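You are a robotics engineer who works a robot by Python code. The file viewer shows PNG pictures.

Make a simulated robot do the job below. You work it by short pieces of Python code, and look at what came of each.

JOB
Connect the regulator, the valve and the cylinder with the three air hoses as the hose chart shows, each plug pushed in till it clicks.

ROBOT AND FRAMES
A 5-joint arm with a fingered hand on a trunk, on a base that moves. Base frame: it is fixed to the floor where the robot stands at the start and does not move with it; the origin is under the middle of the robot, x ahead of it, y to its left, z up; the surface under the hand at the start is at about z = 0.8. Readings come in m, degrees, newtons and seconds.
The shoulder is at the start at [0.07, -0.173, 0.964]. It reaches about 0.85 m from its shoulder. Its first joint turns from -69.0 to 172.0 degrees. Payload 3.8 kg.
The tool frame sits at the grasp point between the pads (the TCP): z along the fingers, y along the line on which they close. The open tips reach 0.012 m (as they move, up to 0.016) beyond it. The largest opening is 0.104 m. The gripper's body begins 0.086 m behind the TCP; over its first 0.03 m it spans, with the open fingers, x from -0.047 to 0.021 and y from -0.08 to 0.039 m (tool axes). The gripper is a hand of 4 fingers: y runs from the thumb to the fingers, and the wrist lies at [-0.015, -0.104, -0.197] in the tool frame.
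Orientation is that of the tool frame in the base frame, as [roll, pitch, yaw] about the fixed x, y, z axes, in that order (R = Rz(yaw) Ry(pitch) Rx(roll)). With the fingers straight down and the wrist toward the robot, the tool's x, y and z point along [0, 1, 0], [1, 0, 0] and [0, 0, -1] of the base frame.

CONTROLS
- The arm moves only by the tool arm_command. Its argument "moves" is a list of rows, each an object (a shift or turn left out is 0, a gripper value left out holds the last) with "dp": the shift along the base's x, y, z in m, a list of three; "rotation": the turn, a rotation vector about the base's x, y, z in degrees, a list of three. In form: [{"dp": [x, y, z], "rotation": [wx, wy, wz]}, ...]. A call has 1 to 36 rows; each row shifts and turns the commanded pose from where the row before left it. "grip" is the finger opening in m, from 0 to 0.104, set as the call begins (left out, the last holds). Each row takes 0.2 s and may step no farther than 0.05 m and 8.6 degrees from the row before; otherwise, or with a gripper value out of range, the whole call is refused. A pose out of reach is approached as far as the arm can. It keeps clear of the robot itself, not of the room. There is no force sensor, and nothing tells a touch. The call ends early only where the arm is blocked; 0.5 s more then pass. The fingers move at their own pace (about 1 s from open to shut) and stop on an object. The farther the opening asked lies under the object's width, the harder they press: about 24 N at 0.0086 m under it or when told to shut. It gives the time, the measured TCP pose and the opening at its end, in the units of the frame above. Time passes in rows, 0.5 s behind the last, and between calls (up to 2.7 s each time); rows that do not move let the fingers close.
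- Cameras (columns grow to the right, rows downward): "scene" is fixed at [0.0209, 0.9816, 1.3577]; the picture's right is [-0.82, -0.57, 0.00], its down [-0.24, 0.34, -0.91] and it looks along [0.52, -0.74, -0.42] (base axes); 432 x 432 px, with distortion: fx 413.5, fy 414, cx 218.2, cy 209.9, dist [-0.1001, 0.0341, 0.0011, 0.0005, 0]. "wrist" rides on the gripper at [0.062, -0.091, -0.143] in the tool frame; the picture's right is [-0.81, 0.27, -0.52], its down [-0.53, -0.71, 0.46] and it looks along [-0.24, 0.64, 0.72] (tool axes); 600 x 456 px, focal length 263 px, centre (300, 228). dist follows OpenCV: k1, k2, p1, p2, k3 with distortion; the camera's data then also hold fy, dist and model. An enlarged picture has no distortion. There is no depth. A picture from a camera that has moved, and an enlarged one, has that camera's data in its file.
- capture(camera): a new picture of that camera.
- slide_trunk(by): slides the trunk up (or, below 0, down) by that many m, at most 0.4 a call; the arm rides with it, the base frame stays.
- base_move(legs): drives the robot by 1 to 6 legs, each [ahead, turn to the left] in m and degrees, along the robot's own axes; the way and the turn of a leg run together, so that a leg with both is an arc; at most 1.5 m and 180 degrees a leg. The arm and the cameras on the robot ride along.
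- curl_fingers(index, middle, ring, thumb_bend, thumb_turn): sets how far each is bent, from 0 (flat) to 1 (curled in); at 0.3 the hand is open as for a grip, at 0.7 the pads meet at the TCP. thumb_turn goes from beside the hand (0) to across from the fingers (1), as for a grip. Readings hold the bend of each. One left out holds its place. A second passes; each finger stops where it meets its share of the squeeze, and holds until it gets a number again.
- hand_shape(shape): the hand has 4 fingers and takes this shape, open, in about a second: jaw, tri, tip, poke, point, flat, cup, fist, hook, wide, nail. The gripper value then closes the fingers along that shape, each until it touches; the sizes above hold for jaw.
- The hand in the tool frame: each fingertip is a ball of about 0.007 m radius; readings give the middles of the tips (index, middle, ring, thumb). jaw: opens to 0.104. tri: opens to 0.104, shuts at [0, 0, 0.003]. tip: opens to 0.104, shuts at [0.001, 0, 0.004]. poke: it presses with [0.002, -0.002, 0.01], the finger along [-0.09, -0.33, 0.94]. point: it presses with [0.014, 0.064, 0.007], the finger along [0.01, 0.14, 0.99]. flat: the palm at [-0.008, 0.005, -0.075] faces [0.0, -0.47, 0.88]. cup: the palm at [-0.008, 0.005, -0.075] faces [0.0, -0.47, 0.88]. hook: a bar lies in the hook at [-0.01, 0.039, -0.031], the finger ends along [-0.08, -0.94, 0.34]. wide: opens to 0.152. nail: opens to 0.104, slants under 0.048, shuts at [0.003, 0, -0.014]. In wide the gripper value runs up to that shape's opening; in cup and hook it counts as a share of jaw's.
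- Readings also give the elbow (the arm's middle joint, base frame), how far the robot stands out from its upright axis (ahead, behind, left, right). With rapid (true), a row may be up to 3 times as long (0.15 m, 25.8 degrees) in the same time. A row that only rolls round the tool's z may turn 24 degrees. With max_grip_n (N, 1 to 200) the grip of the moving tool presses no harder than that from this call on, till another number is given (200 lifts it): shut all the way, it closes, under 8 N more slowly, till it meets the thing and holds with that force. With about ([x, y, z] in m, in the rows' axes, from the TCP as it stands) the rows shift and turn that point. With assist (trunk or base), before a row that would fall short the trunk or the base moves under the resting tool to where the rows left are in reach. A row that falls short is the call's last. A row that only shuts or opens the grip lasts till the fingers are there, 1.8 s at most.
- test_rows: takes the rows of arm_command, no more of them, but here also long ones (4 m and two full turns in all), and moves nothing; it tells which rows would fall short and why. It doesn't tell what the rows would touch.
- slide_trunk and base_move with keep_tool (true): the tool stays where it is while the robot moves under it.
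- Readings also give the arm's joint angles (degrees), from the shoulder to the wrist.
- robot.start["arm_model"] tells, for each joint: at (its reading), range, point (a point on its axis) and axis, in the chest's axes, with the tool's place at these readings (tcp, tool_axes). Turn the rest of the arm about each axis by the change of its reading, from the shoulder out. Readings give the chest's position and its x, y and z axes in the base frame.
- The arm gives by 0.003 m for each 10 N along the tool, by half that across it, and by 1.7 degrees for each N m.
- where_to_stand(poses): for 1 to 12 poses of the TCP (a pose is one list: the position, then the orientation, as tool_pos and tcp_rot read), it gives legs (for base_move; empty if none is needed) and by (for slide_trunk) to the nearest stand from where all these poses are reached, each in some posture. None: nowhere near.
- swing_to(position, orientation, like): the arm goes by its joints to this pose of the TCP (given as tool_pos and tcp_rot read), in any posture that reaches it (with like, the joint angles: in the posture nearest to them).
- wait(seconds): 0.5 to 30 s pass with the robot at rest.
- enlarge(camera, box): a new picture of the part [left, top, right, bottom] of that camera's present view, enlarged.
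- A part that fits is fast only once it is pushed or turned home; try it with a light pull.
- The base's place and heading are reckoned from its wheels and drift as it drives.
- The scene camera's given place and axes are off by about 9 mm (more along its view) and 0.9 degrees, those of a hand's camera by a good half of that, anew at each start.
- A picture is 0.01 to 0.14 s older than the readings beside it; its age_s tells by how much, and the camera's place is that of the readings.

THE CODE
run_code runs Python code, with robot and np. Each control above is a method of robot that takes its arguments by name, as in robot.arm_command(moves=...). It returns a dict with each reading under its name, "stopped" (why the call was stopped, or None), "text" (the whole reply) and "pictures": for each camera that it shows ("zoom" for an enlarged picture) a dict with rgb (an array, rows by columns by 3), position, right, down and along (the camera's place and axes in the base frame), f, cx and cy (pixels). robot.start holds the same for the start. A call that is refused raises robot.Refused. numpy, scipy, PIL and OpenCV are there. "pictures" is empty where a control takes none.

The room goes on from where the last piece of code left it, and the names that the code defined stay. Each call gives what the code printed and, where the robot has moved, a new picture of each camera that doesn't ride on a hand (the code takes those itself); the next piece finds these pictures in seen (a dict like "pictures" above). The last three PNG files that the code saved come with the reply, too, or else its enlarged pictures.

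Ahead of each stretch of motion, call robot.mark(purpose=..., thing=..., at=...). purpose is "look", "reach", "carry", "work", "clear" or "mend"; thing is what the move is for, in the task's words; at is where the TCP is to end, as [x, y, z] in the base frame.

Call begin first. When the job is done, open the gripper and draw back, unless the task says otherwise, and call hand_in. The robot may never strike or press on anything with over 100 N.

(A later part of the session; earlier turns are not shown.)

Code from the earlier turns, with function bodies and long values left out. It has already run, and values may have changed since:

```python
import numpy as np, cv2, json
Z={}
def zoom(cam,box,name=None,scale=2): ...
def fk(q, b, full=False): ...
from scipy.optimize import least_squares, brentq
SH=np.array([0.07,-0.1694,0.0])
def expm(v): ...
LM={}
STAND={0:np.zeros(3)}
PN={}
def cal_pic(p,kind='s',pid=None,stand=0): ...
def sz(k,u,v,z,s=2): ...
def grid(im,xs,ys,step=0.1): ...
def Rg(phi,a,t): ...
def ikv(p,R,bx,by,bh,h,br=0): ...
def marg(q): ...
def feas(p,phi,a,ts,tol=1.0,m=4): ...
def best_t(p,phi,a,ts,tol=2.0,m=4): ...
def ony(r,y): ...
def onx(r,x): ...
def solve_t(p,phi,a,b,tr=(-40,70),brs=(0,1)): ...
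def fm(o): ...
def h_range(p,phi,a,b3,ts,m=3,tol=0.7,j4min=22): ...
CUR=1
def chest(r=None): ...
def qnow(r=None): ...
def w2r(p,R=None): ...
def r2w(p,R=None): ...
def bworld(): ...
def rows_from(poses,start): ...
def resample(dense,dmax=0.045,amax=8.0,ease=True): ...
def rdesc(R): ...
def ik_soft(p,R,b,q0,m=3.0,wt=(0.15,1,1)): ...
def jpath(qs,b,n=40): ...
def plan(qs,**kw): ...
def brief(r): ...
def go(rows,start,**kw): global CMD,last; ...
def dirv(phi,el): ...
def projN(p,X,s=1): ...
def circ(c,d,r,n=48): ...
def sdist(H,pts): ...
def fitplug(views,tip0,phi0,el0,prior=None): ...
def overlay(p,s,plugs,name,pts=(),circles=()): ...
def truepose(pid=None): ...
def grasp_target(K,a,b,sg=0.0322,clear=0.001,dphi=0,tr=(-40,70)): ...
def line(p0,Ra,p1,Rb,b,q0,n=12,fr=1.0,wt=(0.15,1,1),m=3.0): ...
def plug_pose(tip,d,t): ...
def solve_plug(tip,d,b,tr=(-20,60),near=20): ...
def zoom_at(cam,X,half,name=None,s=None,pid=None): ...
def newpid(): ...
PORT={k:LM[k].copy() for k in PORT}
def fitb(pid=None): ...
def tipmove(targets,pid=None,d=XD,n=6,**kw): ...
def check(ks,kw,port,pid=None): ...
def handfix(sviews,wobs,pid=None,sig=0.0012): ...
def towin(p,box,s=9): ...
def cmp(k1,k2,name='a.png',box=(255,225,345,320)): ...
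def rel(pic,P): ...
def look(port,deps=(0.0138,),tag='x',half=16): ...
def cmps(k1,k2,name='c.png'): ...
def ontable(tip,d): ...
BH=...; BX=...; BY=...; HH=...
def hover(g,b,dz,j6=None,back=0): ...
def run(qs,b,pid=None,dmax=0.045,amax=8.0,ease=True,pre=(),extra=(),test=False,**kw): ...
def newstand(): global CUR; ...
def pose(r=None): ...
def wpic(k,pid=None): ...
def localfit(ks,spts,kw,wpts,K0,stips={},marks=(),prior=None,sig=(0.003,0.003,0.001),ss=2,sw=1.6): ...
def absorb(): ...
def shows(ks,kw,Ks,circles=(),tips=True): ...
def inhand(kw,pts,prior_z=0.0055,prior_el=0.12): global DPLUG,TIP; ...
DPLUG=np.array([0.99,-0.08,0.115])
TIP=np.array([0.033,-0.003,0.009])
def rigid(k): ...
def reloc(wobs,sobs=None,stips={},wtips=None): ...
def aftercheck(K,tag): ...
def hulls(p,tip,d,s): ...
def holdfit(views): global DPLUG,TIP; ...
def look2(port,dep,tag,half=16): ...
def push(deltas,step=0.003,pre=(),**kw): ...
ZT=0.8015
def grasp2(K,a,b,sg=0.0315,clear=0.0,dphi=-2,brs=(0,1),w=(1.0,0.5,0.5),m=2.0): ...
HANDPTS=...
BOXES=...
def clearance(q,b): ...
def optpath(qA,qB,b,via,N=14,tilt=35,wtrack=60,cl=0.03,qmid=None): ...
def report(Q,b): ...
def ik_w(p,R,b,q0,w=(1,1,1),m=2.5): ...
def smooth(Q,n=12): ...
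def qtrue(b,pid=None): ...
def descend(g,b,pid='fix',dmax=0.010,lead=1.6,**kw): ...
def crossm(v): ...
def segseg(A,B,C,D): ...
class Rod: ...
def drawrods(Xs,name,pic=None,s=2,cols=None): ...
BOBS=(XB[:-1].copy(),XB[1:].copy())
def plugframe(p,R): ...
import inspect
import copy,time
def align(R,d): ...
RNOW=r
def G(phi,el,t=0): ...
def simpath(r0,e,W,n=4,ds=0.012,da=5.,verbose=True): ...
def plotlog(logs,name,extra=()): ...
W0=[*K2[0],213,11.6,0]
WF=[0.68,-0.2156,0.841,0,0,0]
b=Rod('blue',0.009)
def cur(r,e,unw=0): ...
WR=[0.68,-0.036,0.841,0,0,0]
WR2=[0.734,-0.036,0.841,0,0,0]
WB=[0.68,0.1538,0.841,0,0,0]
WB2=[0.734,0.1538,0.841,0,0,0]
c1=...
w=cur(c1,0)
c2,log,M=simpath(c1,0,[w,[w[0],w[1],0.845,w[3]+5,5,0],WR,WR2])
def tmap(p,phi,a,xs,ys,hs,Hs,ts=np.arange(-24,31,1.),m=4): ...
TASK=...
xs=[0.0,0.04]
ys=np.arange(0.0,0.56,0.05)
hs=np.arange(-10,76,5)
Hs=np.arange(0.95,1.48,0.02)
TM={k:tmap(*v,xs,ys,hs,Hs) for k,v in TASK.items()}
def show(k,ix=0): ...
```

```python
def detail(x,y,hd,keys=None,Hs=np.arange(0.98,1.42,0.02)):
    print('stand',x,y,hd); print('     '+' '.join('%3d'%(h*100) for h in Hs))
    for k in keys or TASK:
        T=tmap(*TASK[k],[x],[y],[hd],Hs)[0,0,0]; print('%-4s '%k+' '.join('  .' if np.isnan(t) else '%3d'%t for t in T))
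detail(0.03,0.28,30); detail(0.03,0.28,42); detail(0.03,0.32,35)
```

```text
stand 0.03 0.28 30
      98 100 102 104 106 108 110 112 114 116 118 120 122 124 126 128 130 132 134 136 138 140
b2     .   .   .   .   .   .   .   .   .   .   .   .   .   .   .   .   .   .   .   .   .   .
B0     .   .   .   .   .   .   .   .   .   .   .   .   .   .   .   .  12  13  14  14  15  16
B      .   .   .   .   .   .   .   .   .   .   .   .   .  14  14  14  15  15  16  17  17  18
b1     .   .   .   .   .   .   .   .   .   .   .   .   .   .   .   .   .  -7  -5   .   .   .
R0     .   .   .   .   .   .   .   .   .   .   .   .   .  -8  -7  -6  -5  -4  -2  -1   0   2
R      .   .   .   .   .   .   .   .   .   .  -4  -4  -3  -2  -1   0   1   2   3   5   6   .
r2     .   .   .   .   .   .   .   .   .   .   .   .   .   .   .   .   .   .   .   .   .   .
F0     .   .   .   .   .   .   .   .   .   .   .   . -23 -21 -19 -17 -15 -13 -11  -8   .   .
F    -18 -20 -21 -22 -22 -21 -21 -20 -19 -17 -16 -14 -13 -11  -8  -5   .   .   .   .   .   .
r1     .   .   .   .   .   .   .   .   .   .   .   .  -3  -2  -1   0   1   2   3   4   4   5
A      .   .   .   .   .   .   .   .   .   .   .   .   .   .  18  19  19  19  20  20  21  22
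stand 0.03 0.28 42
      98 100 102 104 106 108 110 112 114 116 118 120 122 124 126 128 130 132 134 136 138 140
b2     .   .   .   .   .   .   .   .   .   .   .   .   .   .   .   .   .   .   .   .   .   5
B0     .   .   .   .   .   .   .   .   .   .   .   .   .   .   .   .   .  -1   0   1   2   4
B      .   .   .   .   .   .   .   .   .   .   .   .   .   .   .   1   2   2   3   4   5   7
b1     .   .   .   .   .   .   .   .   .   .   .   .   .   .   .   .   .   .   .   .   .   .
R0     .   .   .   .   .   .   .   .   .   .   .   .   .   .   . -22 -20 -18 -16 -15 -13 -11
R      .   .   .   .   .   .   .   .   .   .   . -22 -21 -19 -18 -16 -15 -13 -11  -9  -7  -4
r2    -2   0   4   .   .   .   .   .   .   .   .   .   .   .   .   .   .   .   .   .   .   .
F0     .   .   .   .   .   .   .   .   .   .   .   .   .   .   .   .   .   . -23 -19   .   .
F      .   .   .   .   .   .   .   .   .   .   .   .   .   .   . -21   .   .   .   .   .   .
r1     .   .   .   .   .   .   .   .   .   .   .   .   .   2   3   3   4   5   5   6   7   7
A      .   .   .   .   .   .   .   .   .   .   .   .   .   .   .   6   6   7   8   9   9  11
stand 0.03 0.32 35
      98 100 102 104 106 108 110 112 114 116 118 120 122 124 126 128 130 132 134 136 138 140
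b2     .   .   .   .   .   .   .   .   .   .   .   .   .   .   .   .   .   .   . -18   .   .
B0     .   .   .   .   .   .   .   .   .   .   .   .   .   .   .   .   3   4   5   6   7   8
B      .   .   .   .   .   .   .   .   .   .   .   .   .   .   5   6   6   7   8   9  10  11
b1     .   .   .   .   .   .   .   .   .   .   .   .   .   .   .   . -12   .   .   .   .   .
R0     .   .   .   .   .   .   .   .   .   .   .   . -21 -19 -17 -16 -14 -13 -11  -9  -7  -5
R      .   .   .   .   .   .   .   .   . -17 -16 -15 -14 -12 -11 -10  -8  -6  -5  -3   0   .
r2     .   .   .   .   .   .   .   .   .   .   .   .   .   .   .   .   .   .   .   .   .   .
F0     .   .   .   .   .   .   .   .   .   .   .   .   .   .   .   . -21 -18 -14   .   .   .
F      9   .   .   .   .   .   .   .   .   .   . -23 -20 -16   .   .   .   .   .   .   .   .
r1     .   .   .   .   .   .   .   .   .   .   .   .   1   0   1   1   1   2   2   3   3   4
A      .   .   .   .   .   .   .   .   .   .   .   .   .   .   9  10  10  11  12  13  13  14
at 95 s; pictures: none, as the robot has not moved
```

```python
xs=np.arange(-0.09,0.051,0.035); ys=np.arange(-0.05,0.56,0.04); hs=np.arange(-10,66,2.5); Hs=np.arange(0.98,1.47,0.02)
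TASK['b2']=((0.404,-0.12,0.815),128,10)
TM={k:tmap(*v,xs,ys,hs,Hs,ts=np.arange(-12,21,1.),m=3.5) for k,v in TASK.items()}
def okm(k,lo,hi):
    with np.errstate(invalid='ignore'): return (TM[k]>=lo)&(TM[k]<=hi)
def lst(F,n=60):
    for i in range(len(xs)):
        s=''
        for j in range(len(ys)):
            if F[i,j].any():
                kk,ll=np.where(F[i,j]); s+=' y%.2f:hd%d-%d,h%.2f-%.2f'%(ys[j],hs[kk.min()],hs[kk.max()],Hs[ll.min()],Hs[ll.max()])
        print('x%.3f'%xs[i],s)
FB=okm('B0',-3,16)&okm('B',-3,18); FR=okm('R0',-8,16)&okm('R',-8,18); FF=okm('F0',-8,16)&okm('F',-8,18)
print('b2+B'); lst(okm('b2',-3,3)&FB)
print('b1+R'); lst(okm('b1',-3,3)&FR)
print('r1+A'); lst(okm('r1',-3,3)&okm('A',0,18))
print('F'); lst(FF)
print('r2'); lst(okm('r2',-3,3))
```

```text
b2+B
x-0.090 
x-0.055  y0.39:hd35-35,h1.24-1.24 y0.43:hd30-30,h1.16-1.16
x-0.020  y0.27:hd37-47,h1.36-1.38 y0.39:hd30-35,h1.26-1.26 y0.43:hd22-30,h1.20-1.20
x0.015  y0.15:hd45-45,h1.42-1.42 y0.19:hd40-45,h1.40-1.42 y0.23:hd35-50,h1.38-1.42 y0.27:hd32-40,h1.36-1.38 y0.31:hd40-40,h1.36-1.36 y0.35:hd32-32,h1.32-1.32 y0.39:hd27-27,h1.28-1.28 y0.43:hd17-30,h1.22-1.24
x0.050  y0.11:hd47-50,h1.44-1.46 y0.15:hd42-50,h1.42-1.46 y0.19:hd37-52,h1.40-1.46 y0.23:hd32-52,h1.38-1.44 y0.27:hd35-42,h1.38-1.40 y0.35:hd25-35,h1.32-1.34 y0.39:hd27-32,h1.30-1.30 y0.43:hd15-27,h1.24-1.26
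b1+R
x-0.090 
x-0.055  y0.19:hd35-35,h1.26-1.26 y0.23:hd35-35,h1.24-1.24
x-0.020  y0.11:hd35-35,h1.30-1.30 y0.15:hd32-35,h1.30-1.30 y0.19:hd30-32,h1.30-1.30 y0.23:hd30-32,h1.28-1.30 y0.27:hd27-32,h1.28-1.30 y0.31:hd25-32,h1.26-1.28 y0.35:hd27-30,h1.24-1.24
x0.015  y0.07:hd35-35,h1.32-1.32 y0.11:hd32-32,h1.34-1.36 y0.15:hd30-35,h1.34-1.36 y0.19:hd27-30,h1.34-1.36 y0.23:hd25-32,h1.32-1.36 y0.27:hd25-27,h1.32-1.34 y0.31:hd22-27,h1.30-1.34 y0.35:hd20-27,h1.28-1.32 y0.39:hd20-27,h1.26-1.30
x0.050  y0.11:hd30-32,h1.36-1.38 y0.15:hd27-32,h1.36-1.38 y0.19:hd25-30,h1.36-1.40 y0.23:hd25-27,h1.36-1.40 y0.27:hd22-27,h1.34-1.40 y0.31:hd20-25,h1.34-1.38 y0.35:hd17-25,h1.32-1.36 y0.39:hd17-25,h1.30-1.34 y0.43:hd15-22,h1.28-1.32 y0.47:hd17-17,h1.26-1.26
r1+A
x-0.090 
x-0.055  y0.03:hd60-65,h1.16-1.24 y0.07:hd55-62,h1.18-1.26 y0.11:hd52-65,h1.22-1.28 y0.15:hd47-65,h1.22-1.30 y0.19:hd45-65,h1.24-1.30 y0.23:hd42-57,h1.22-1.32 y0.27:hd40-52,h1.20-1.32 y0.31:hd35-47,h1.20-1.32 y0.35:hd32-42,h1.22-1.30 y0.39:hd32-35,h1.26-1.28
x-0.020  y-0.01:hd65-65,h1.20-1.20 y0.03:hd60-65,h1.20-1.26 y0.07:hd57-65,h1.22-1.28 y0.11:hd50-65,h1.22-1.30 y0.15:hd45-62,h1.22-1.30 y0.19:hd40-57,h1.20-1.32 y0.23:hd37-55,h1.24-1.34 y0.27:hd35-50,h1.22-1.38 y0.31:hd32-45,h1.20-1.38 y0.35:hd27-42,h1.18-1.36 y0.39:hd25-40,h1.22-1.36 y0.43:hd27-35,h1.28-1.34 y0.47:hd22-30,h1.26-1.32
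x0.015  y0.23:hd35-47,h1.24-1.28 y0.27:hd32-45,h1.24-1.34 y0.31:hd30-40,h1.24-1.40 y0.35:hd27-37,h1.22-1.42 y0.39:hd22-37,h1.20-1.40 y0.43:hd22-35,h1.26-1.40 y0.47:hd20-32,h1.26-1.38 y0.51:hd17-27,h1.28-1.36 y0.55:hd15-25,h1.28-1.34
x0.050  y0.27:hd30-35,h1.26-1.28 y0.31:hd27-35,h1.26-1.36 y0.35:hd25-32,h1.26-1.44 y0.39:hd22-32,h1.24-1.44 y0.43:hd17-32,h1.22-1.44 y0.47:hd15-32,h1.24-1.44 y0.51:hd12-30,h1.26-1.42 y0.55:hd10-27,h1.26-1.40
F
x-0.090  y-0.05:hd40-50,h1.18-1.22 y-0.01:hd40-45,h1.16-1.20 y0.03:hd40-42,h1.14-1.16
x-0.055  y-0.05:hd32-47,h1.20-1.30 y-0.01:hd30-45,h1.18-1.30 y0.03:hd27-42,h1.16-1.28 y0.07:hd27-40,h1.14-1.26 y0.11:hd30-35,h1.12-1.22
x-0.020  y-0.05:hd27-50,h1.24-1.36 y-0.01:hd25-45,h1.22-1.36 y0.03:hd22-45,h1.20-1.36 y0.07:hd20-40,h1.18-1.34 y0.11:hd20-37,h1.16-1.32 y0.15:hd20-32,h1.12-1.28 y0.19:hd22-27,h1.08-1.22
x0.015  y-0.05:hd25-50,h1.26-1.42 y-0.01:hd22-47,h1.26-1.42 y0.03:hd20-45,h1.24-1.40 y0.07:hd17-40,h1.22-1.38 y0.11:hd15-37,h1.18-1.38 y0.15:hd12-32,h1.16-1.34 y0.19:hd12-30,h1.12-1.32 y0.23:hd15-25,h1.08-1.26 y0.27:hd20-20,h1.12-1.16
x0.050  y-0.05:hd22-52,h1.28-1.46 y-0.01:hd20-50,h1.28-1.46 y0.03:hd17-45,h1.26-1.44 y0.07:hd12-42,h1.24-1.44 y0.11:hd10-37,h1.22-1.42 y0.15:hd10-35,h1.18-1.40 y0.19:hd7-30,h1.16-1.38 y0.23:hd7-25,h1.12-1.34 y0.27:hd10-22,h1.08-1.30 y0.31:hd15-15,h1.16-1.20
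r2
x-0.090  y0.11:hd65-65,h1.00-1.04 y0.15:hd60-65,h0.98-1.10 y0.19:hd55-65,h0.98-1.16 y0.23:hd50-65,h0.98-1.20 y0.27:hd47-62,h0.98-1.20 y0.31:hd42-57,h0.98-1.20 y0.35:hd40-52,h0.98-1.18 y0.39:hd35-47,h0.98-1.18 y0.43:hd30-42,h0.98-1.16 y0.47:hd27-37,h0.98-1.14 y0.51:hd25-32,h0.98-1.12 y0.55:hd22-27,h0.98-1.10
x-0.055  y0.11:hd62-65,h0.98-1.06 y0.15:hd57-65,h0.98-1.14 y0.19:hd55-65,h1.02-1.18 y0.23:hd50-62,h0.98-1.20 y0.27:hd45-62,h0.98-1.22 y0.31:hd42-55,h1.02-1.20 y0.35:hd37-50,h0.98-1.20 y0.39:hd32-45,h0.98-1.18 y0.43:hd30-40,h1.00-1.18 y0.47:hd25-35,h0.98-1.16 y0.51:hd22-27,h0.98-1.14 y0.55:hd20-22,h1.04-1.12
x-0.020  y0.11:hd62-65,h1.02-1.08 y0.15:hd57-65,h0.98-1.14 y0.19:hd52-60,h0.98-1.14 y0.23:hd50-65,h1.04-1.22 y0.27:hd45-60,h1.02-1.22 y0.31:hd40-55,h0.98-1.22 y0.35:hd35-47,h0.98-1.20 y0.39:hd32-42,h1.04-1.20 y0.43:hd27-37,h0.98-1.18 y0.47:hd25-32,h1.06-1.18 y0.51:hd20-27,h1.02-1.16 y0.55:hd17-20,h1.06-1.14
x0.015  y0.07:hd65-65,h0.98-0.98 y0.11:hd62-65,h1.04-1.10 y0.15:hd57-65,h1.02-1.16 y0.19:hd52-65,h0.98-1.20 y0.23:hd47-62,h0.98-1.22 y0.27:hd45-57,h1.06-1.22 y0.31:hd40-52,h1.04-1.22 y0.35:hd35-45,h1.02-1.20 y0.39:hd30-40,h0.98-1.20 y0.43:hd27-35,h1.08-1.18 y0.47:hd22-30,h1.06-1.18 y0.51:hd17-22,h1.02-1.16 y0.55:hd15-20,h1.08-1.16
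x0.050  y0.11:hd62-65,h1.04-1.10 y0.15:hd57-65,h1.02-1.16 y0.19:hd52-65,h1.00-1.20 y0.23:hd47-62,h0.98-1.22 y0.27:hd45-57,h1.08-1.22 y0.31:hd40-52,h1.08-1.22 y0.35:hd35-45,h1.08-1.20 y0.39:hd30-40,h1.06-1.20 y0.43:hd25-35,h1.06-1.20 y0.47:hd20-27,h1.04-1.18 y0.51:hd17-22,h1.10-1.18 y0.55:hd15-15,h1.14-1.16
at 95 s; pictures: none, as the robot has not moved
```

```python
RN2=copy.deepcopy(RNOW); RN2.obs=(np.vstack([BOBS[0],c2.nodes()[:-1]]),np.vstack([BOBS[1],c2.nodes()[1:]]))
for z,el in ((1.05,15),(1.05,30),(1.12,15),(1.12,30),(1.18,10)):
    print(z,el)
    r,log,M=simpath(RN2,1,[W0,[0.43,0.35,0.90,210,15,0],[0.46,0.33,z-0.03,180,el,0],[0.52,0.22,z,100,el,0],[0.56,0.0,z,30,el,0],[0.62,-0.17,0.98,5,10,0],WF],n=3,verbose=False)
    print(M[:,-1].round(0))
```

```text
1.05 15
max 17.6 other end [0.375 0.223 0.809] [114.  -0.]
[ 3.  2.  2.  5.  9. 11. 18. 13. 15. 16. 15. 16. 16. 17. 17. 14. 13. 12.]
1.05 30
max 17.2 other end [0.367 0.416 0.809] [104.  -7.]
[ 3.  2.  2.  5.  8.  9. 12. 15. 16. 15. 15. 14. 16. 17. 17. 15. 14. 14.]
1.12 15
max 15.2 other end [0.425 0.297 0.809] [101.  -8.]
[ 3.  2.  2.  5.  9. 10. 13. 14. 15. 13. 14. 12.  9.  7.  7.  7.  9. 10.]
1.12 30
max 15.2 other end [0.333 0.229 0.809] [113.  -5.]
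[ 3.  2.  2.  4.  9.  9. 12. 12. 13. 15. 14. 13. 13. 13. 13.  9.  8.  8.]
1.18 10
max 13.9 other end [0.461 0.243 0.809] [87. -6.]
[ 3.  2.  2.  6. 10. 11. 13. 14. 13. 13. 13. 12. 10.  7.  6.  6.  7.  6.]
at 95 s; pictures: none, as the robot has not moved
```

```python
Z['bb']=zoom('scene',[298,202,326,230],'a.png',2)
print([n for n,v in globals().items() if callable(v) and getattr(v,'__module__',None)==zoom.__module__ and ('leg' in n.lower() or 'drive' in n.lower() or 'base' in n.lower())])
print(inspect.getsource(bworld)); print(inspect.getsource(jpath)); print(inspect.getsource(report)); print(HANDPTS,BOXES,SH); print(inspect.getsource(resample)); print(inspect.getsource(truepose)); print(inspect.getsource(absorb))
```

```text
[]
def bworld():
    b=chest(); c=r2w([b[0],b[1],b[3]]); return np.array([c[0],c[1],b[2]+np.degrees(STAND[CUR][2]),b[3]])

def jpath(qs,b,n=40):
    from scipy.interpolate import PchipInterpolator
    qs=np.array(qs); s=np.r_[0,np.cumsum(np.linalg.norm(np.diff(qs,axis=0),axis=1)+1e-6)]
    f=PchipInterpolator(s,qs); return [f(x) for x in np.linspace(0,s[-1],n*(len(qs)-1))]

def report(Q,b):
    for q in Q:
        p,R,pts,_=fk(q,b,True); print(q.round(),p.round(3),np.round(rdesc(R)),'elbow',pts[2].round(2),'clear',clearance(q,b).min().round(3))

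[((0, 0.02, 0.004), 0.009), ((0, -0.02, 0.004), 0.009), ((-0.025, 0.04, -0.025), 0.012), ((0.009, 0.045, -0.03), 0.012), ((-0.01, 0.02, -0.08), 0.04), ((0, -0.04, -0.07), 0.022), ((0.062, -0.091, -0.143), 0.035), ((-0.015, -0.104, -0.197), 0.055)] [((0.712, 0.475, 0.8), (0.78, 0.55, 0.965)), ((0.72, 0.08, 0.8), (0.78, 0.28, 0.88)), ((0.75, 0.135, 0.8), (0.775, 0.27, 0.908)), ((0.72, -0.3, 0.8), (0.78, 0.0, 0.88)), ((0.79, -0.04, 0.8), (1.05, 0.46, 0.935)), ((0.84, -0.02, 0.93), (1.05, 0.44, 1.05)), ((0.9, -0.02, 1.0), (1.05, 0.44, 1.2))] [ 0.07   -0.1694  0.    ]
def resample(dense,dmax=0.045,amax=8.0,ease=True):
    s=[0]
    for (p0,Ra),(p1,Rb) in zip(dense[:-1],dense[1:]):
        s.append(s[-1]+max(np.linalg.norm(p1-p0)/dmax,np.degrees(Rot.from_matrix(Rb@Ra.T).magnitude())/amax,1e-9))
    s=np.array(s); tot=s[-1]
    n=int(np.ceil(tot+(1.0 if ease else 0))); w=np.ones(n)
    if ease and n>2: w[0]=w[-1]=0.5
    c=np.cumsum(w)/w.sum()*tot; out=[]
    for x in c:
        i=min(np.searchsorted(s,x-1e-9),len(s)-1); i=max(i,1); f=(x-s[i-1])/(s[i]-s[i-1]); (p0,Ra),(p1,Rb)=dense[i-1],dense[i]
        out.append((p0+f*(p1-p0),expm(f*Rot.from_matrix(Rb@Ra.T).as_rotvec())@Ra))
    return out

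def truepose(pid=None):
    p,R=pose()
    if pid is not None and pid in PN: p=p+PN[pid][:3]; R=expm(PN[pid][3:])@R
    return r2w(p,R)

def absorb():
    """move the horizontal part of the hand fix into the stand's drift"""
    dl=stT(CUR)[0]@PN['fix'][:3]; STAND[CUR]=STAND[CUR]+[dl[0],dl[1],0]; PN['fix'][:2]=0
at 95 s; pictures: a.png
```

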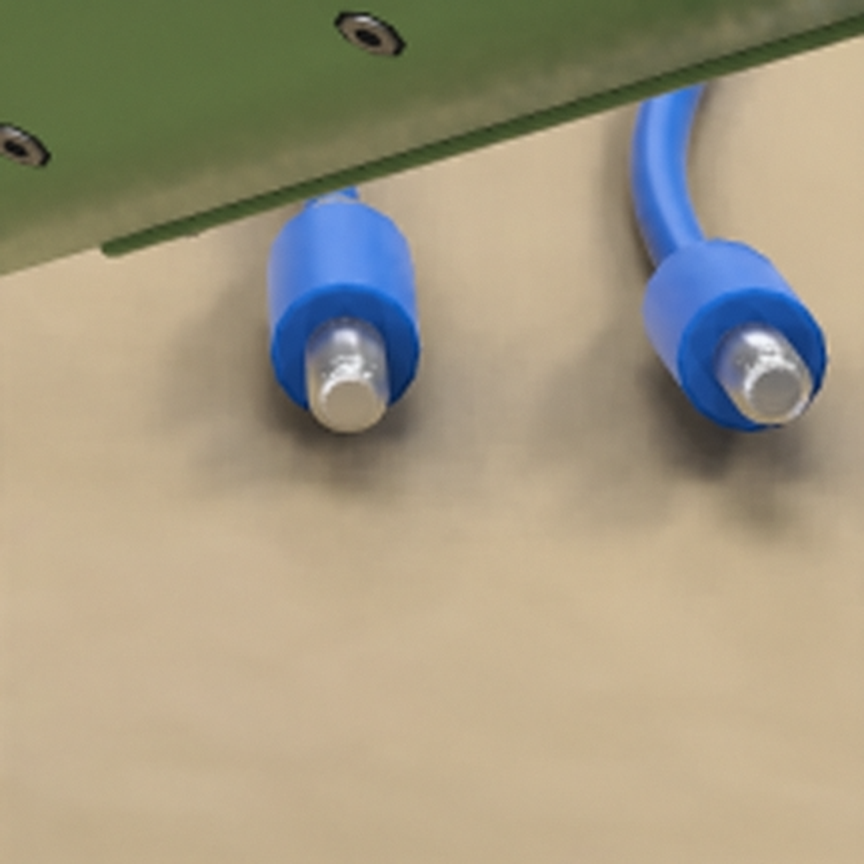

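```python
pb1=dict(front=[(272,345),(295,298),(345,284),(400,302),(420,350),(400,398),(290,395)],body=[(268,270),(412,255),(270,310)],rear=[(340,201),(290,220),(390,220)],nip=[(306,370),(387,370),(347,434),(312,412),(383,412),(345,319)])
pb2=dict(front=[(678,360),(700,305),(752,287),(805,308),(828,358),(750,431),(700,408)],body=[(655,345),(790,285)],rear=[(643,305),(665,260),(720,240),(765,255)],nip=[(718,360),(740,410),(780,425),(812,390),(795,345),(752,322)])
pri=lambda tip,d:[(tip[2]-d[2]*0.0393-ZT-0.0073)/0.0007]
KB1=fitplug([(cal_pic(Z['bb']),2,pb1)],LM['b1tip'],115,3,prior=pri)
KB2=fitplug([(cal_pic(Z['bb']),2,pb2)],LM['b2tip'],125,10,prior=pri)
overlay(cal_pic(Z['bb']),2,[KB1,KB2],'a.png')
print(LM['b1tip'],LM['b2tip'])
c2_=KB2[0]-KB2[1]*0.03; c1_=KB1[0]-KB1[1]*0.03; print(c2_,c1_,np.linalg.norm(c2_-c1_))
```

```text
tip [ 0.4234 -0.0799  0.8118] phi,el [114.4138   4.1575] sd [0.63 1.6  0.87 0.4  0.56] rms mm 0.25
tip [ 0.3851 -0.0958  0.8178] phi,el [119.4984  12.9967] sd [0.56 1.6  0.83 0.44 0.53] rms mm 0.25
[ 0.4234 -0.0803  0.8118] [ 0.3855 -0.0958  0.8178]
[ 0.3995 -0.1213  0.8111] [ 0.4358 -0.1072  0.8097] 0.038953025353216465
at 95 s; pictures: a.png
```

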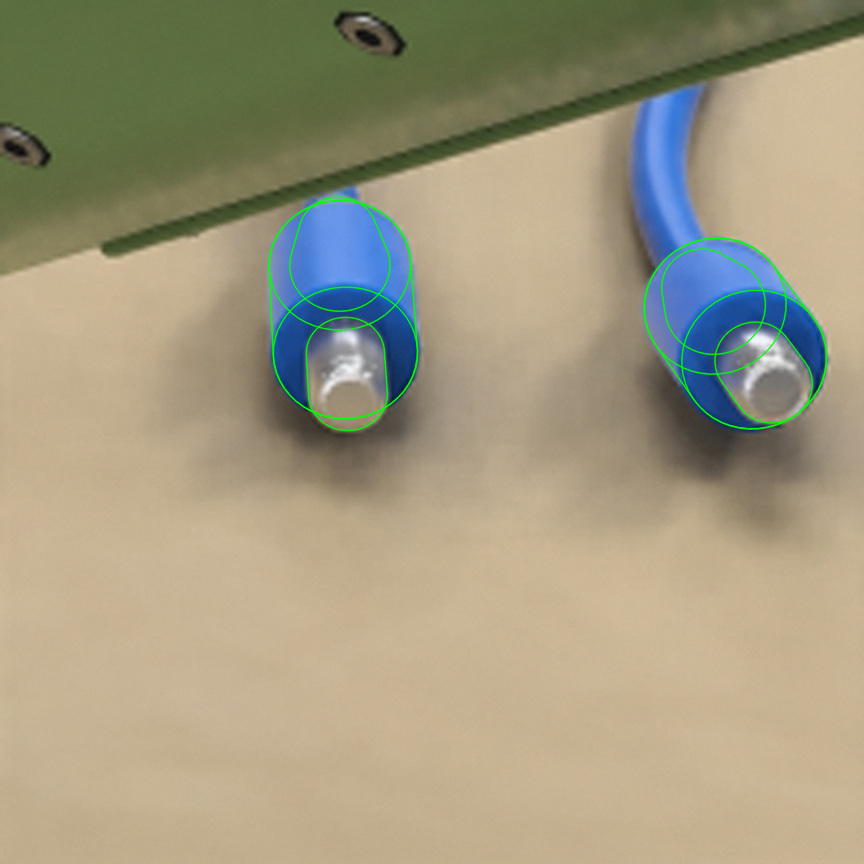

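```python
TASK['b2']=((0.3995,-0.1213,0.815),118.5,16)
for k in ('B0','B','R0','R','F0','F','A'): TASK[k]=(TASK[k][0],0,5)
xs=[-0.01,0.01,0.03]; ys=np.arange(0.13,0.31,0.02); hs=np.arange(10,66,2.); Hs=np.arange(1.10,1.485,0.01)
TM={k:tmap(*v,xs,ys,hs,Hs,ts=np.arange(-12,21,1.),m=3.5) for k,v in TASK.items()}
FB=okm('B0',-3,16)&okm('B',-3,18); FR=okm('R0',-8,16)&okm('R',-8,18); FF=okm('F0',-8,16)&okm('F',-8,18)
print('b2+B'); lst(okm('b2',-2,2)&FB)
print('b1+R'); lst(okm('b1',-3,3)&FR)
print('F'); lst(FF)
detail(0.02,0.21,42,['b2','B0','B'],np.arange(1.30,1.485,0.01))
detail(0.02,0.21,36,['b2','B0','B'],np.arange(1.30,1.485,0.01))
```

```text
b2+B
x-0.010  y0.21:hd40-40,h1.39-1.39 y0.23:hd36-44,h1.37-1.40 y0.25:hd34-48,h1.36-1.40 y0.27:hd32-44,h1.35-1.38 y0.29:hd32-46,h1.34-1.37
x0.010  y0.17:hd42-44,h1.41-1.42 y0.19:hd38-44,h1.39-1.42 y0.21:hd38-50,h1.39-1.43 y0.23:hd34-52,h1.37-1.43 y0.25:hd32-50,h1.36-1.41 y0.27:hd30-44,h1.35-1.39 y0.29:hd32-46,h1.35-1.38
x0.030  y0.13:hd46-46,h1.44-1.44 y0.15:hd42-46,h1.42-1.44 y0.17:hd40-48,h1.41-1.45 y0.19:hd38-50,h1.40-1.45 y0.21:hd36-54,h1.39-1.45 y0.23:hd34-50,h1.38-1.43 y0.25:hd32-50,h1.37-1.42 y0.27:hd30-46,h1.36-1.40 y0.29:hd30-42,h1.35-1.38
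b1+R
x-0.010  y0.13:hd32-34,h1.30-1.32 y0.15:hd30-36,h1.30-1.33 y0.17:hd30-34,h1.30-1.32 y0.19:hd28-34,h1.30-1.33 y0.21:hd28-34,h1.30-1.33 y0.23:hd28-34,h1.29-1.32 y0.25:hd26-34,h1.29-1.32 y0.27:hd26-34,h1.29-1.32 y0.29:hd26-32,h1.28-1.31
x0.010  y0.13:hd30-34,h1.32-1.35 y0.15:hd30-34,h1.32-1.35 y0.17:hd28-34,h1.33-1.36 y0.19:hd28-32,h1.32-1.35 y0.21:hd26-32,h1.32-1.35 y0.23:hd26-32,h1.32-1.35 y0.25:hd24-32,h1.31-1.35 y0.27:hd24-30,h1.31-1.34 y0.29:hd24-30,h1.30-1.34
x0.030  y0.13:hd30-32,h1.34-1.38 y0.15:hd28-34,h1.34-1.38 y0.17:hd28-32,h1.34-1.38 y0.19:hd26-32,h1.34-1.38 y0.21:hd26-32,h1.34-1.38 y0.23:hd24-30,h1.33-1.38 y0.25:hd24-30,h1.33-1.38 y0.27:hd22-30,h1.33-1.37 y0.29:hd22-28,h1.32-1.37
F
x-0.010  y0.13:hd16-36,h1.14-1.33 y0.15:hd16-32,h1.13-1.31 y0.17:hd18-32,h1.11-1.30 y0.19:hd18-28,h1.10-1.26 y0.21:hd20-28,h1.10-1.25 y0.23:hd22-24,h1.11-1.19
x0.010  y0.13:hd14-36,h1.16-1.36 y0.15:hd14-34,h1.14-1.35 y0.17:hd14-32,h1.13-1.33 y0.19:hd14-30,h1.11-1.32 y0.21:hd14-28,h1.10-1.30 y0.23:hd16-26,h1.10-1.27 y0.25:hd18-22,h1.10-1.22 y0.27:hd20-20,h1.11-1.15
x0.030  y0.13:hd12-36,h1.18-1.39 y0.15:hd10-34,h1.16-1.38 y0.17:hd10-32,h1.15-1.37 y0.19:hd10-30,h1.13-1.35 y0.21:hd10-28,h1.11-1.34 y0.23:hd10-26,h1.10-1.32 y0.25:hd12-24,h1.10-1.29 y0.27:hd14-20,h1.10-1.25 y0.29:hd16-18,h1.10-1.20
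stand 0.02 0.21 42
     130 131 132 133 134 135 136 137 138 139 140 141 142 143 144 145 146 147 148
b2     .   .   .   .   .   .   .   .   .   .   5   1  -3  -8   .   .   .   .   .
B0     .   7   7   7   8   8   9   9   9  10  10  11  11  12  12  13  14  14  15
B      9   9   9  10  10  10  11  11  12  12  13  14  14  15   .   .   .   .   .
stand 0.02 0.21 36
     130 131 132 133 134 135 136 137 138 139 140 141 142 143 144 145 146 147 148
b2     .   .   .   .   .   .   .   .   4   0  -5 -11   .   .   .   .   .   .   .
B0    13  13  14  14  14  15  15  15  16  16  16  17  17  17  18  18  19  19  20
B     15  15  16  16  16  16  17  17  18  18  19  19  20  21   .   .   .   .   .
at 95 s; pictures: none, as the robot has not moved
```

```python
KB2g=KB2
for st in [(0.02,0.21,42,1.41),(0.02,0.21,38,1.40),(0.02,0.23,40,1.395),(0.02,0.25,38,1.385),(0.02,0.19,44,1.42),(0.02,0.21,48,1.42),(0.02,0.41,27,1.26),(0.02,0.35,30,1.31)]:
    bb=np.array(st); g=grasp2(KB2,16,bb,sg=0.0303,clear=-0.0003,dphi=-1)
    print(st,g[2].round(0),g[3],g[4],'elbow',fk(g[2],bb,True)[2][2].round(2), 'B:',[ (round(t),q.round(0)) for t,q in solve_t(np.array(TASK['B'][0]),0,5,bb,(-20,30))])
print(TIP,DPLUG)
```

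```text
(0.02, 0.21, 42, 1.41) [-54.  48.  60.  36.  68.] [118.6  16.2   0. ] 0.0 elbow [ 0.23 -0.17  1.25] B: [(13, array([ 31.,  27.,  38., -79., 118.]))]
(0.02, 0.21, 38, 1.4) [-55.  51.  67.  31.  68.] [118.   15.2  -0. ] 0.01 elbow [ 0.22 -0.19  1.26] B: [(16, array([ 33.,  25.,  40., -80., 115.]))]
(0.02, 0.23, 40, 1.395) [-55.  51.  59.  39.  69.] [118.9  16.7   0. ] 0.01 elbow [ 0.23 -0.16  1.25] B: [(13, array([ 29.,  28.,  43., -82., 116.]))]
(0.02, 0.25, 38, 1.385) [-56.  53.  58.  40.  70.] [118.6  16.2   0. ] 0.0 elbow [ 0.23 -0.15  1.25] B: [(12, array([ 29.,  28.,  46., -84., 114.]))]
(0.02, 0.19, 44, 1.42) [-54.  45.  60.  35.  67.] [118.9  16.6   0. ] 0.01 elbow [ 0.23 -0.18  1.25] B: [(13, array([ 32.,  27.,  33., -76., 119.]))]
(0.02, 0.21, 48, 1.42) [-52.  43.  48.  46.  68.] [119.6  17.9  -0. ] 0.06 elbow [ 0.24 -0.14  1.24] B: [(8, array([ 28.,  31.,  35., -78., 121.]))]
(0.02, 0.41, 27, 1.26) [-57.  70.  37.  67.  77.] [118.2  15.4   0.1] 0.01 elbow [ 0.23 -0.03  1.17] B: [(7, array([ 30.,  36.,  64., -99.,  99.]))]
(0.02, 0.35, 30, 1.31) [-58.  65.  48.  57.  75.] [119.   16.9  -0.1] 0.01 elbow [ 0.23 -0.08  1.21] B: [(10, array([ 29.,  32.,  59., -95., 105.]))]
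[ 0.0322 -0.0041 -0.0004] [ 0.9932 -0.0903 -0.073 ]
at 95 s; pictures: none, as the robot has not moved
```

```python
def arc(s,L,th):
    x,y,h=s; c=L*np.sinc(np.radians(th)/2/np.pi); a=np.radians(h+th/2); return np.array([x+c*np.cos(a),y+c*np.sin(a),h+th])
b0=bworld(); tgt=np.array([0.02,0.21,44.])
def f(x):
    s=arc(b0[:3],-0.06,x[0]); s=arc(s,x[1],0); s=arc(s,0,x[2]); return (s-tgt)*[100,100,1]
x=least_squares(f,[74,-0.29,-55]).x; legs=[[-0.06,round(x[0],1)],[round(x[1],3),0],[0,round(x[2],1)]]; print(b0,legs)
g=grasp2(KB2,16,np.r_[tgt,1.412],sg=0.0303,clear=-0.0003,dphi=-1); print(g[2:])
w=w2r(g[0]); w=w[0] if isinstance(w,tuple) else w
robot.mark(purpose='reach',thing='blue hose plug',at=[float(v) for v in w])
last=robot.slide_trunk(by=1.412-b0[3]); brief(last)
last=robot.base_move(legs=legs); brief(last); newstand(); print(bworld(),last['stopped'])
```

```text
[ 0.0009  0.5465 25.227   1.1946] [[-0.06, np.float64(73.7)], [np.float64(-0.291), 0], [0, np.float64(-55.0)]]
(array([-53.9848,  46.1567,  55.9746,  39.8081,  68.1181]), array([119.2,  17.1,   0. ]), np.float64(0.02))
stopped None | t 97.7 | world [0.6522 0.2022 1.0595] [-5.1 -4.4  1.8] | open 0.0106 | q [  32.9   43.2   64.5 -111.6   90.2] | h 1.4104
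   tips [[0.0093, 0.0113, 0.0033], [-0.0092, 0.0119, 0.0045], [-0.0252, -0.0066, -0.0552], [-0.0005, -0.0131, 0.0032]] [0.67, 0.66, 0.95, 0.66, 1.0]
stopped None | t 105.9 | world [0.7385 0.0962 1.0611] [13.6 -4.5  1.8] | open 0.0106 | q [  33.    43.2   64.5 -111.7   90. ] | h 1.4111
   tips [[0.0093, 0.0113, 0.0033], [-0.0092, 0.0119, 0.0045], [-0.0252, -0.0066, -0.0552], [-0.0005, -0.0131, 0.0032]] [0.67, 0.66, 0.95, 0.66, 1.0]
[ 0.0114  0.2133 44.027   1.4111] None
at 106 s; pictures: scene
```

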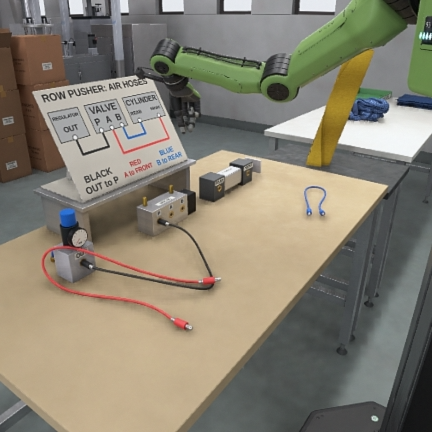

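```python
PN.pop('fix',None)
Z['w5']=robot.capture(camera='wrist')['pictures']['wrist']
pw=wpic('w5'); names=[n for n in LM if n.startswith(('sil','v_','c1','c2','c3','c4'))]
overlay(pw,2,[],'a.png',pts=[LM[n] for n in names]); print({n:(projN(pw,LM[n],2)[0].round(0)) for n in names})
p,R=truepose(); Z['s5']=zoom_at('scene',p,18); overlay(cal_pic(Z['s5']),2,[],'b.png',pts=[p+R@np.array(f) for f in last['fingertips']])
```

```text
{'c1b': array([486., 558.]), 'c1t': array([529., 533.]), 'c1tb': array([473., 476.]), 'c2b': array([527., 510.]), 'c3b': array([588., 439.]), 'c4b': array([613., 410.]), 'c4t': array([656., 378.]), 'sil1': array([ 57., 938.]), 'sil2': array([318., 668.]), 'v_bbl': array([ 16., 913.]), 'v_btl': array([-28., 962.]), 'v_fbl': array([120., 985.]), 'v_fbr': array([363., 702.]), 'v_ftl': array([ 107., 1053.]), 'v_ftr': array([398., 694.])}
at 106 s; pictures: a.png, b.png
```

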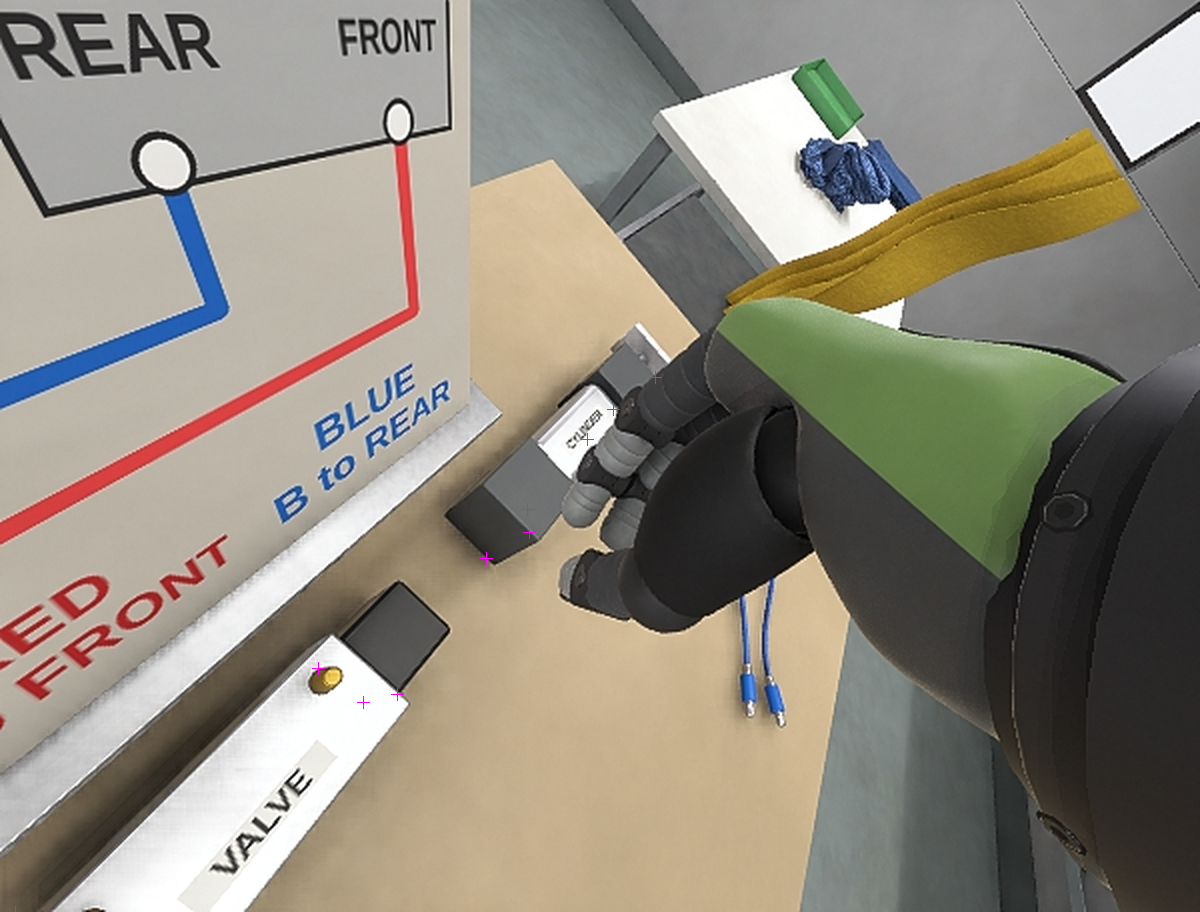

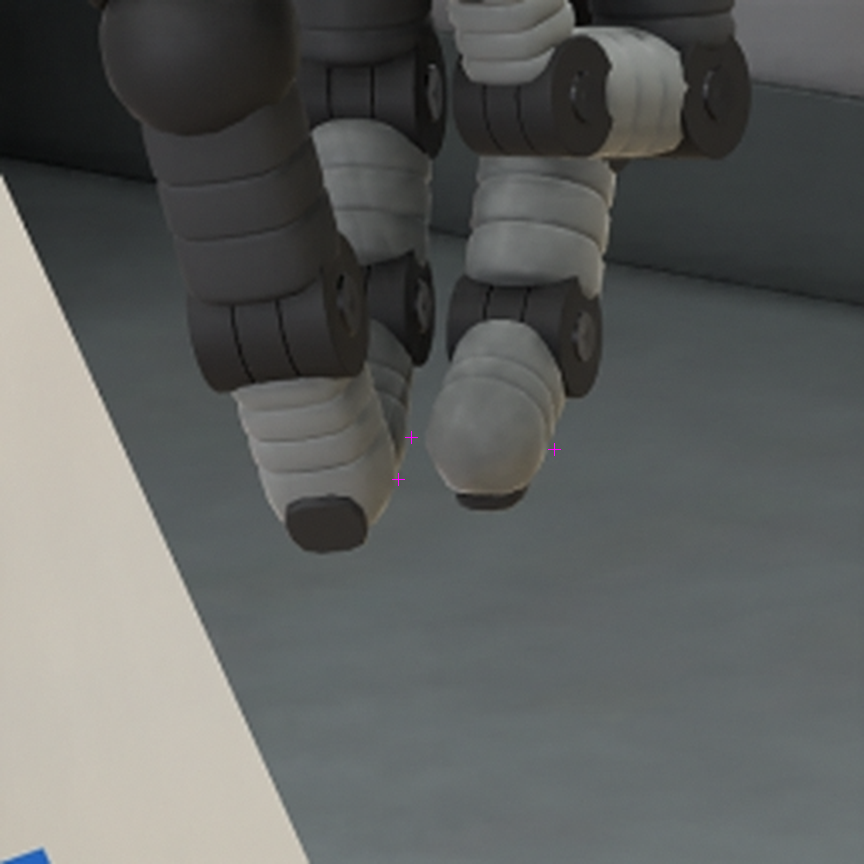

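```python
Z['w5a']=zoom('wrist',[140,230,300,372],'a.png',1.6)
Z['w5b']=zoom('wrist',[345,320,421,378],'b.png',1.6)
print({n:LM[n].round(4) for n in names}); print(Z['w5a']['rgb'].shape)
```

```text
{'c1b': array([ 0.7215, -0.005 ,  0.8021]), 'c1t': array([ 0.7216, -0.0051,  0.8759]), 'c1tb': array([ 0.7798, -0.0052,  0.8759]), 'c2b': array([ 0.7217, -0.0677,  0.8021]), 'c3b': array([ 0.7217, -0.1846,  0.8021]), 'c4b': array([ 0.7217, -0.2469,  0.8022]), 'c4t': array([ 0.7218, -0.2469,  0.876 ]), 'sil1': array([0.7653, 0.2587, 0.9009]), 'sil2': array([0.7653, 0.1491, 0.9009]), 'v_bbl': array([0.779 , 0.2778, 0.8021]), 'v_btl': array([0.7788, 0.2777, 0.8761]), 'v_fbl': array([0.7214, 0.2777, 0.8021]), 'v_fbr': array([0.7212, 0.1294, 0.8021]), 'v_ftl': array([0.721 , 0.2779, 0.8761]), 'v_ftr': array([0.7216, 0.1293, 0.8762])}
(456, 600, 3)
at 106 s; pictures: a.png, b.png
```

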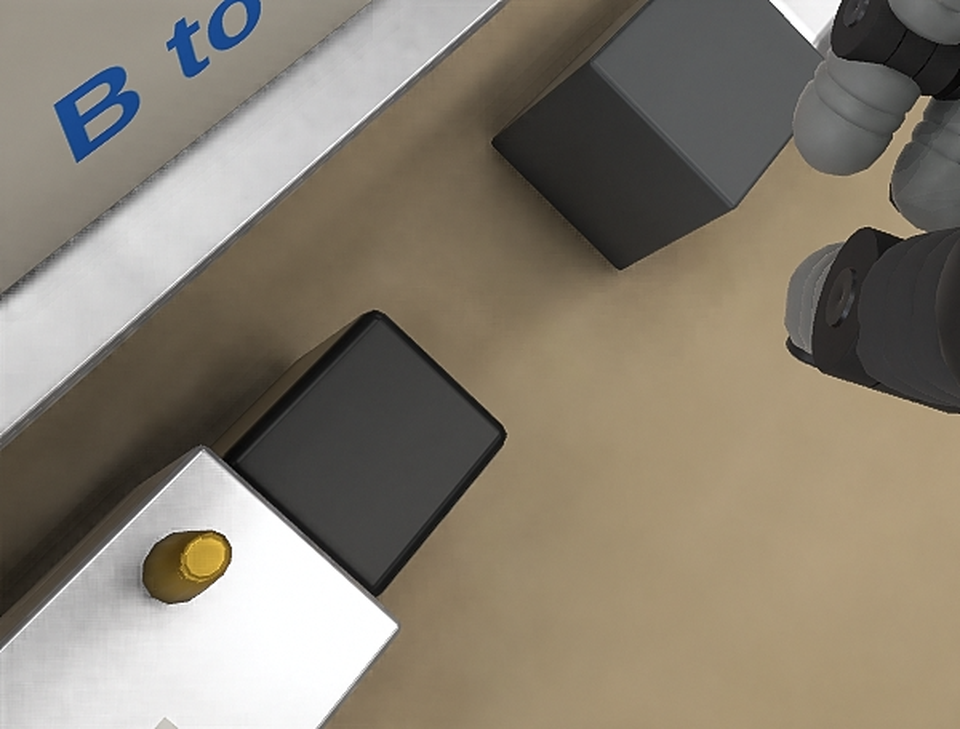

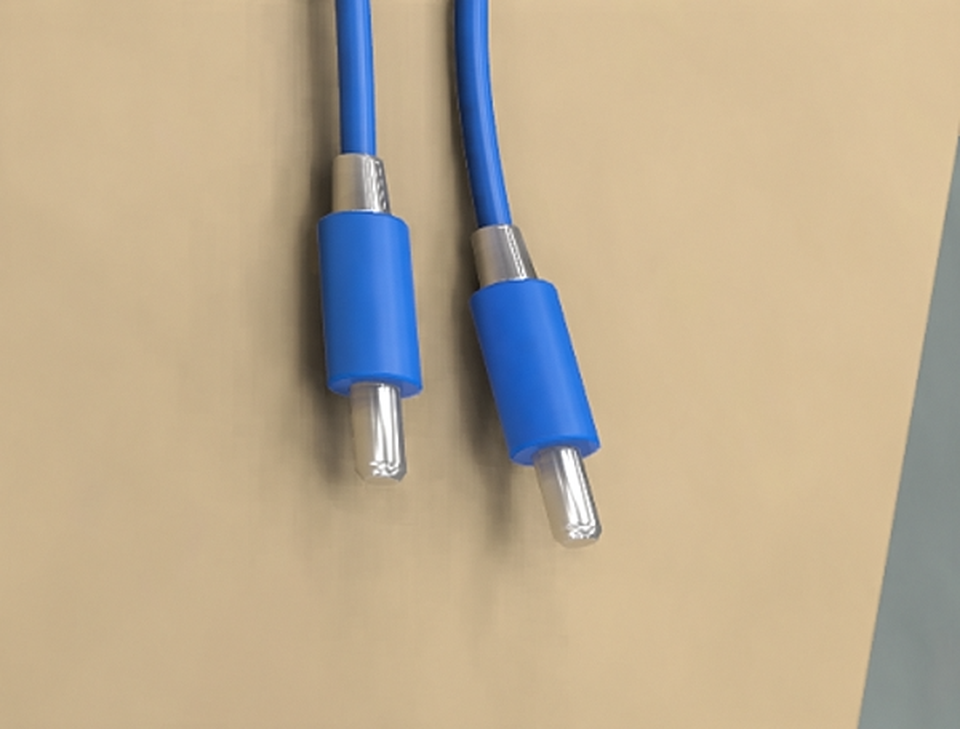

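```python
PORT_old={k:v.copy() for k,v in PORT.items()}
# fingertip ball centres in s5: middle (487,430), thumb (328,470)
pid=reloc([('w5a',1.6,dict(sil2=(205,556),v_ftr=(399,627),c1t=(735,207),c1b=(620,269),c1tb=(591,61)),2),('w5b',1.6,dict(b1tip=(381,481),b2tip=(578,541)),3)],'s5',{1:(487,430),3:(328,468)})
print(bworld(),STAND[CUR],{k:((PORT[k]-PORT_old[k])*1000).round(1) for k in PORT})
wb2=dict(body=[(478,335),(495,400),(566,325),(587,400)],rear=[(510,279),(480,289),(545,281)],front=[(520,464),(590,455),(550,438)],nip=[(540,490),(589,485),(578,548),(600,525)],fer=[(473,245),(523,240),(497,226)])
wb1=dict(body=[(320,260),(326,350),(412,260),(419,350)],rear=[(362,212),(330,215),(398,217)],front=[(340,395),(412,394),(375,372)],nip=[(352,420),(404,420),(382,486)],fer=[(333,170),(384,170),(357,153)])
KB2=fitplug([(cal_pic(Z['bb']),2,pb2),(wpic('w5b','fix'),1.6,wb2)],KB2[0],119.5,13)
KB1=fitplug([(cal_pic(Z['bb']),2,pb1),(wpic('w5b','fix'),1.6,wb1)],KB1[0],114.5,4)
overlay(wpic('w5b','fix'),1.6,[KB1,KB2],'a.png')
print(PORT)
```

```text
chi2 61.14461108100104 n 241
scene [-0.0054  0.0076 -0.0102] [-0.3212  0.3463 -0.3159] wrist [ 0.0001  0.0036 -0.0041] [ 0.0294  0.8979 -0.2275] yaw [0.0623]
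stand 1 [-0.0125  0.0063] 0.32930681123382505
stand 2 [-0. -0.] -9.415378724064144e-19
stand 3 [-0.0129  0.0073] 0.3271636504476158
stand 4 [0. 0.] -1.3259016443360593e-18
stand 5 [-0.0032  0.0028] 0.785530748936899
OUT [0.7196 0.5125 0.8408] [0.0024 0.0015 0.0007]
P [0.72   0.2533 0.841 ] [0.0017 0.0013 0.0006]
A [0.7201 0.2035 0.841 ] [0.0016 0.0013 0.0006]
B [0.7201 0.1536 0.841 ] [0.0015 0.0013 0.0006]
REAR [ 0.7206 -0.0361  0.841 ] [0.0012 0.0012 0.0007]
FRONT [ 0.7207 -0.2157  0.841 ] [0.0011 0.0012 0.0007]
v_fbl [0.7214 0.2775 0.802 ] [0.0018 0.0014 0.0008]
v_ftl [0.721  0.2777 0.876 ] [0.0018 0.0014 0.0006]
r_ftl [0.7199 0.5469 0.8762] [0.0026 0.0015 0.0008]
pose noise [-0.002   0.0018  0.1628] [-0.0151  0.0564  0.0043]
[ 0.0194  0.2085 44.4855  1.4111] [-0.0032  0.0028  0.0137] {'OUT': array([-0.1, -0.2, -0.1]), 'P': array([-0. , -0.2, -0.1]), 'A': array([-0. , -0.2, -0.1]), 'B': array([-0. , -0.2, -0.1]), 'REAR': array([ 0. , -0.2, -0.1]), 'FRONT': array([ 0.1, -0.1, -0.1])}
tip [ 0.3854 -0.0967  0.8174] phi,el [119.5232  13.174 ] sd [0.17 0.16 0.19 0.41 0.39] rms mm 0.23
tip [ 0.4236 -0.0804  0.8118] phi,el [114.4869   4.4296] sd [0.16 0.16 0.23 0.38 0.44] rms mm 0.29
{'OUT': array([0.7196, 0.5125, 0.8408]), 'P': array([0.72  , 0.2533, 0.841 ]), 'A': array([0.7201, 0.2035, 0.841 ]), 'B': array([0.7201, 0.1536, 0.841 ]), 'REAR': array([ 0.7206, -0.0361,  0.841 ]), 'FRONT': array([ 0.7207, -0.2157,  0.841 ])}
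at 106 s; pictures: a.png
```

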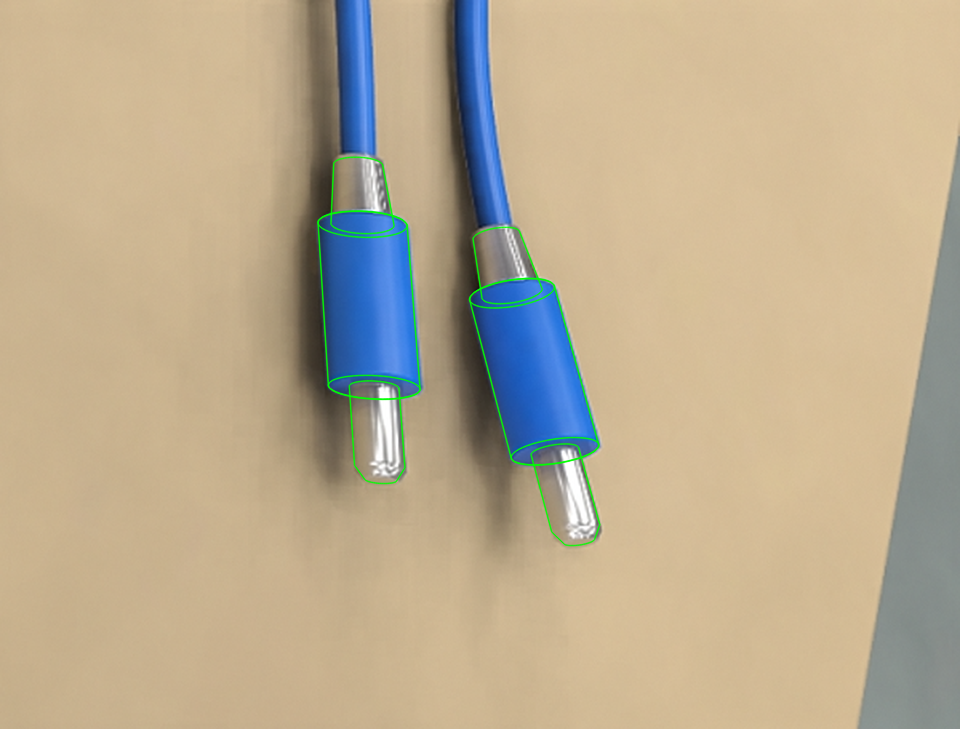

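```python
b=bworld(); g=grasp2(KB2,16.5,b,sg=0.0303,clear=-0.0003,dphi=-1); print(g[0],g[2:])
qh=ik_w(g[0]+[0,0,0.03],g[1],b,g[2]); print(qh,rdesc(fk(qh,b)[1]))
qA=qtrue(b,'fix')
Q=optpath(qA,qh,b,[[0.58,-0.03,1.02],[0.43,-0.11,0.90]],N=12,tilt=40); report(Q,b)
run(smooth(Q) if 'smooth' in globals() and False else jpath(Q,b,6),b,'fix',test=True,grip=0.026)
```

```text
[ 0.4005 -0.1233  0.8145] (array([-53.907 ,  45.9749,  55.0904,  40.8617,  68.562 ]), array([119.2,  17.6,  -0. ]), np.float64(0.02))
[-58.7238  50.9214  58.0753  44.6553  73.5046] (np.float64(121.67097927294519), np.float64(21.855350574948574), np.float64(1.9817335527172615))
[  33.   43.   64. -112.   90.] [0.747 0.097 1.061] [14. -5.  2.] elbow [0.47 0.08 1.22] clear 0.068
[  21.   46.   78. -112.   89.] [0.725 0.07  1.055] [21. -5. -6.] elbow [0.44 0.04 1.2 ] clear 0.085
[   8.   50.   90. -112.   88.] [0.695 0.046 1.05 ] [ 29.  -7. -12.] elbow [ 0.41 -0.01  1.2 ] clear 0.108
[  -3.   53.   99. -112.   88.] [0.662 0.024 1.044] [ 35. -12. -17.] elbow [ 0.39 -0.04  1.21] clear 0.136
[ -14.   57.  107. -111.   88.] [0.629 0.003 1.038] [ 42. -18. -19.] elbow [ 0.37 -0.08  1.22] clear 0.163
[ -25.   60.  113. -109.   88.] [ 0.598 -0.017  1.03 ] [ 49. -25. -19.] elbow [ 0.36 -0.1   1.25] clear 0.177
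[ -35.   63.  117. -107.   87.] [ 0.569 -0.034  1.02 ] [ 57. -32. -17.] elbow [ 0.36 -0.12  1.27] clear 0.186
[ -44.   66.  119. -102.   86.] [ 0.541 -0.05   1.005] [ 67. -38. -11.] elbow [ 0.35 -0.14  1.29] clear 0.187
[-53.  68. 120. -94.  84.] [ 0.514 -0.066  0.981] [ 81. -42.  -4.] elbow [ 0.35 -0.15  1.31] clear 0.166
[-59.  68. 117. -81.  81.] [ 0.49  -0.081  0.944] [ 96. -40.   5.] elbow [ 0.34 -0.15  1.32] clear 0.129
[-63.  67. 109. -60.  79.] [ 0.474 -0.093  0.895] [107. -31.  13.] elbow [ 0.33 -0.16  1.32] clear 0.077
[-63.  63.  96. -30.  76.] [ 0.465 -0.096  0.847] [113. -15.  15.] elbow [ 0.31 -0.17  1.32] clear 0.028
[-63.  58.  79.   6.  75.] [ 0.437 -0.112  0.827] [117.   3.  12.] elbow [ 0.29 -0.17  1.3 ] clear 0.008
[-59.  51.  58.  45.  74.] [ 0.401 -0.123  0.844] [122.  22.   2.] elbow [ 0.25 -0.17  1.27] clear 0.03
22 rows: every row is in reach
at 106 s; pictures: scene
```

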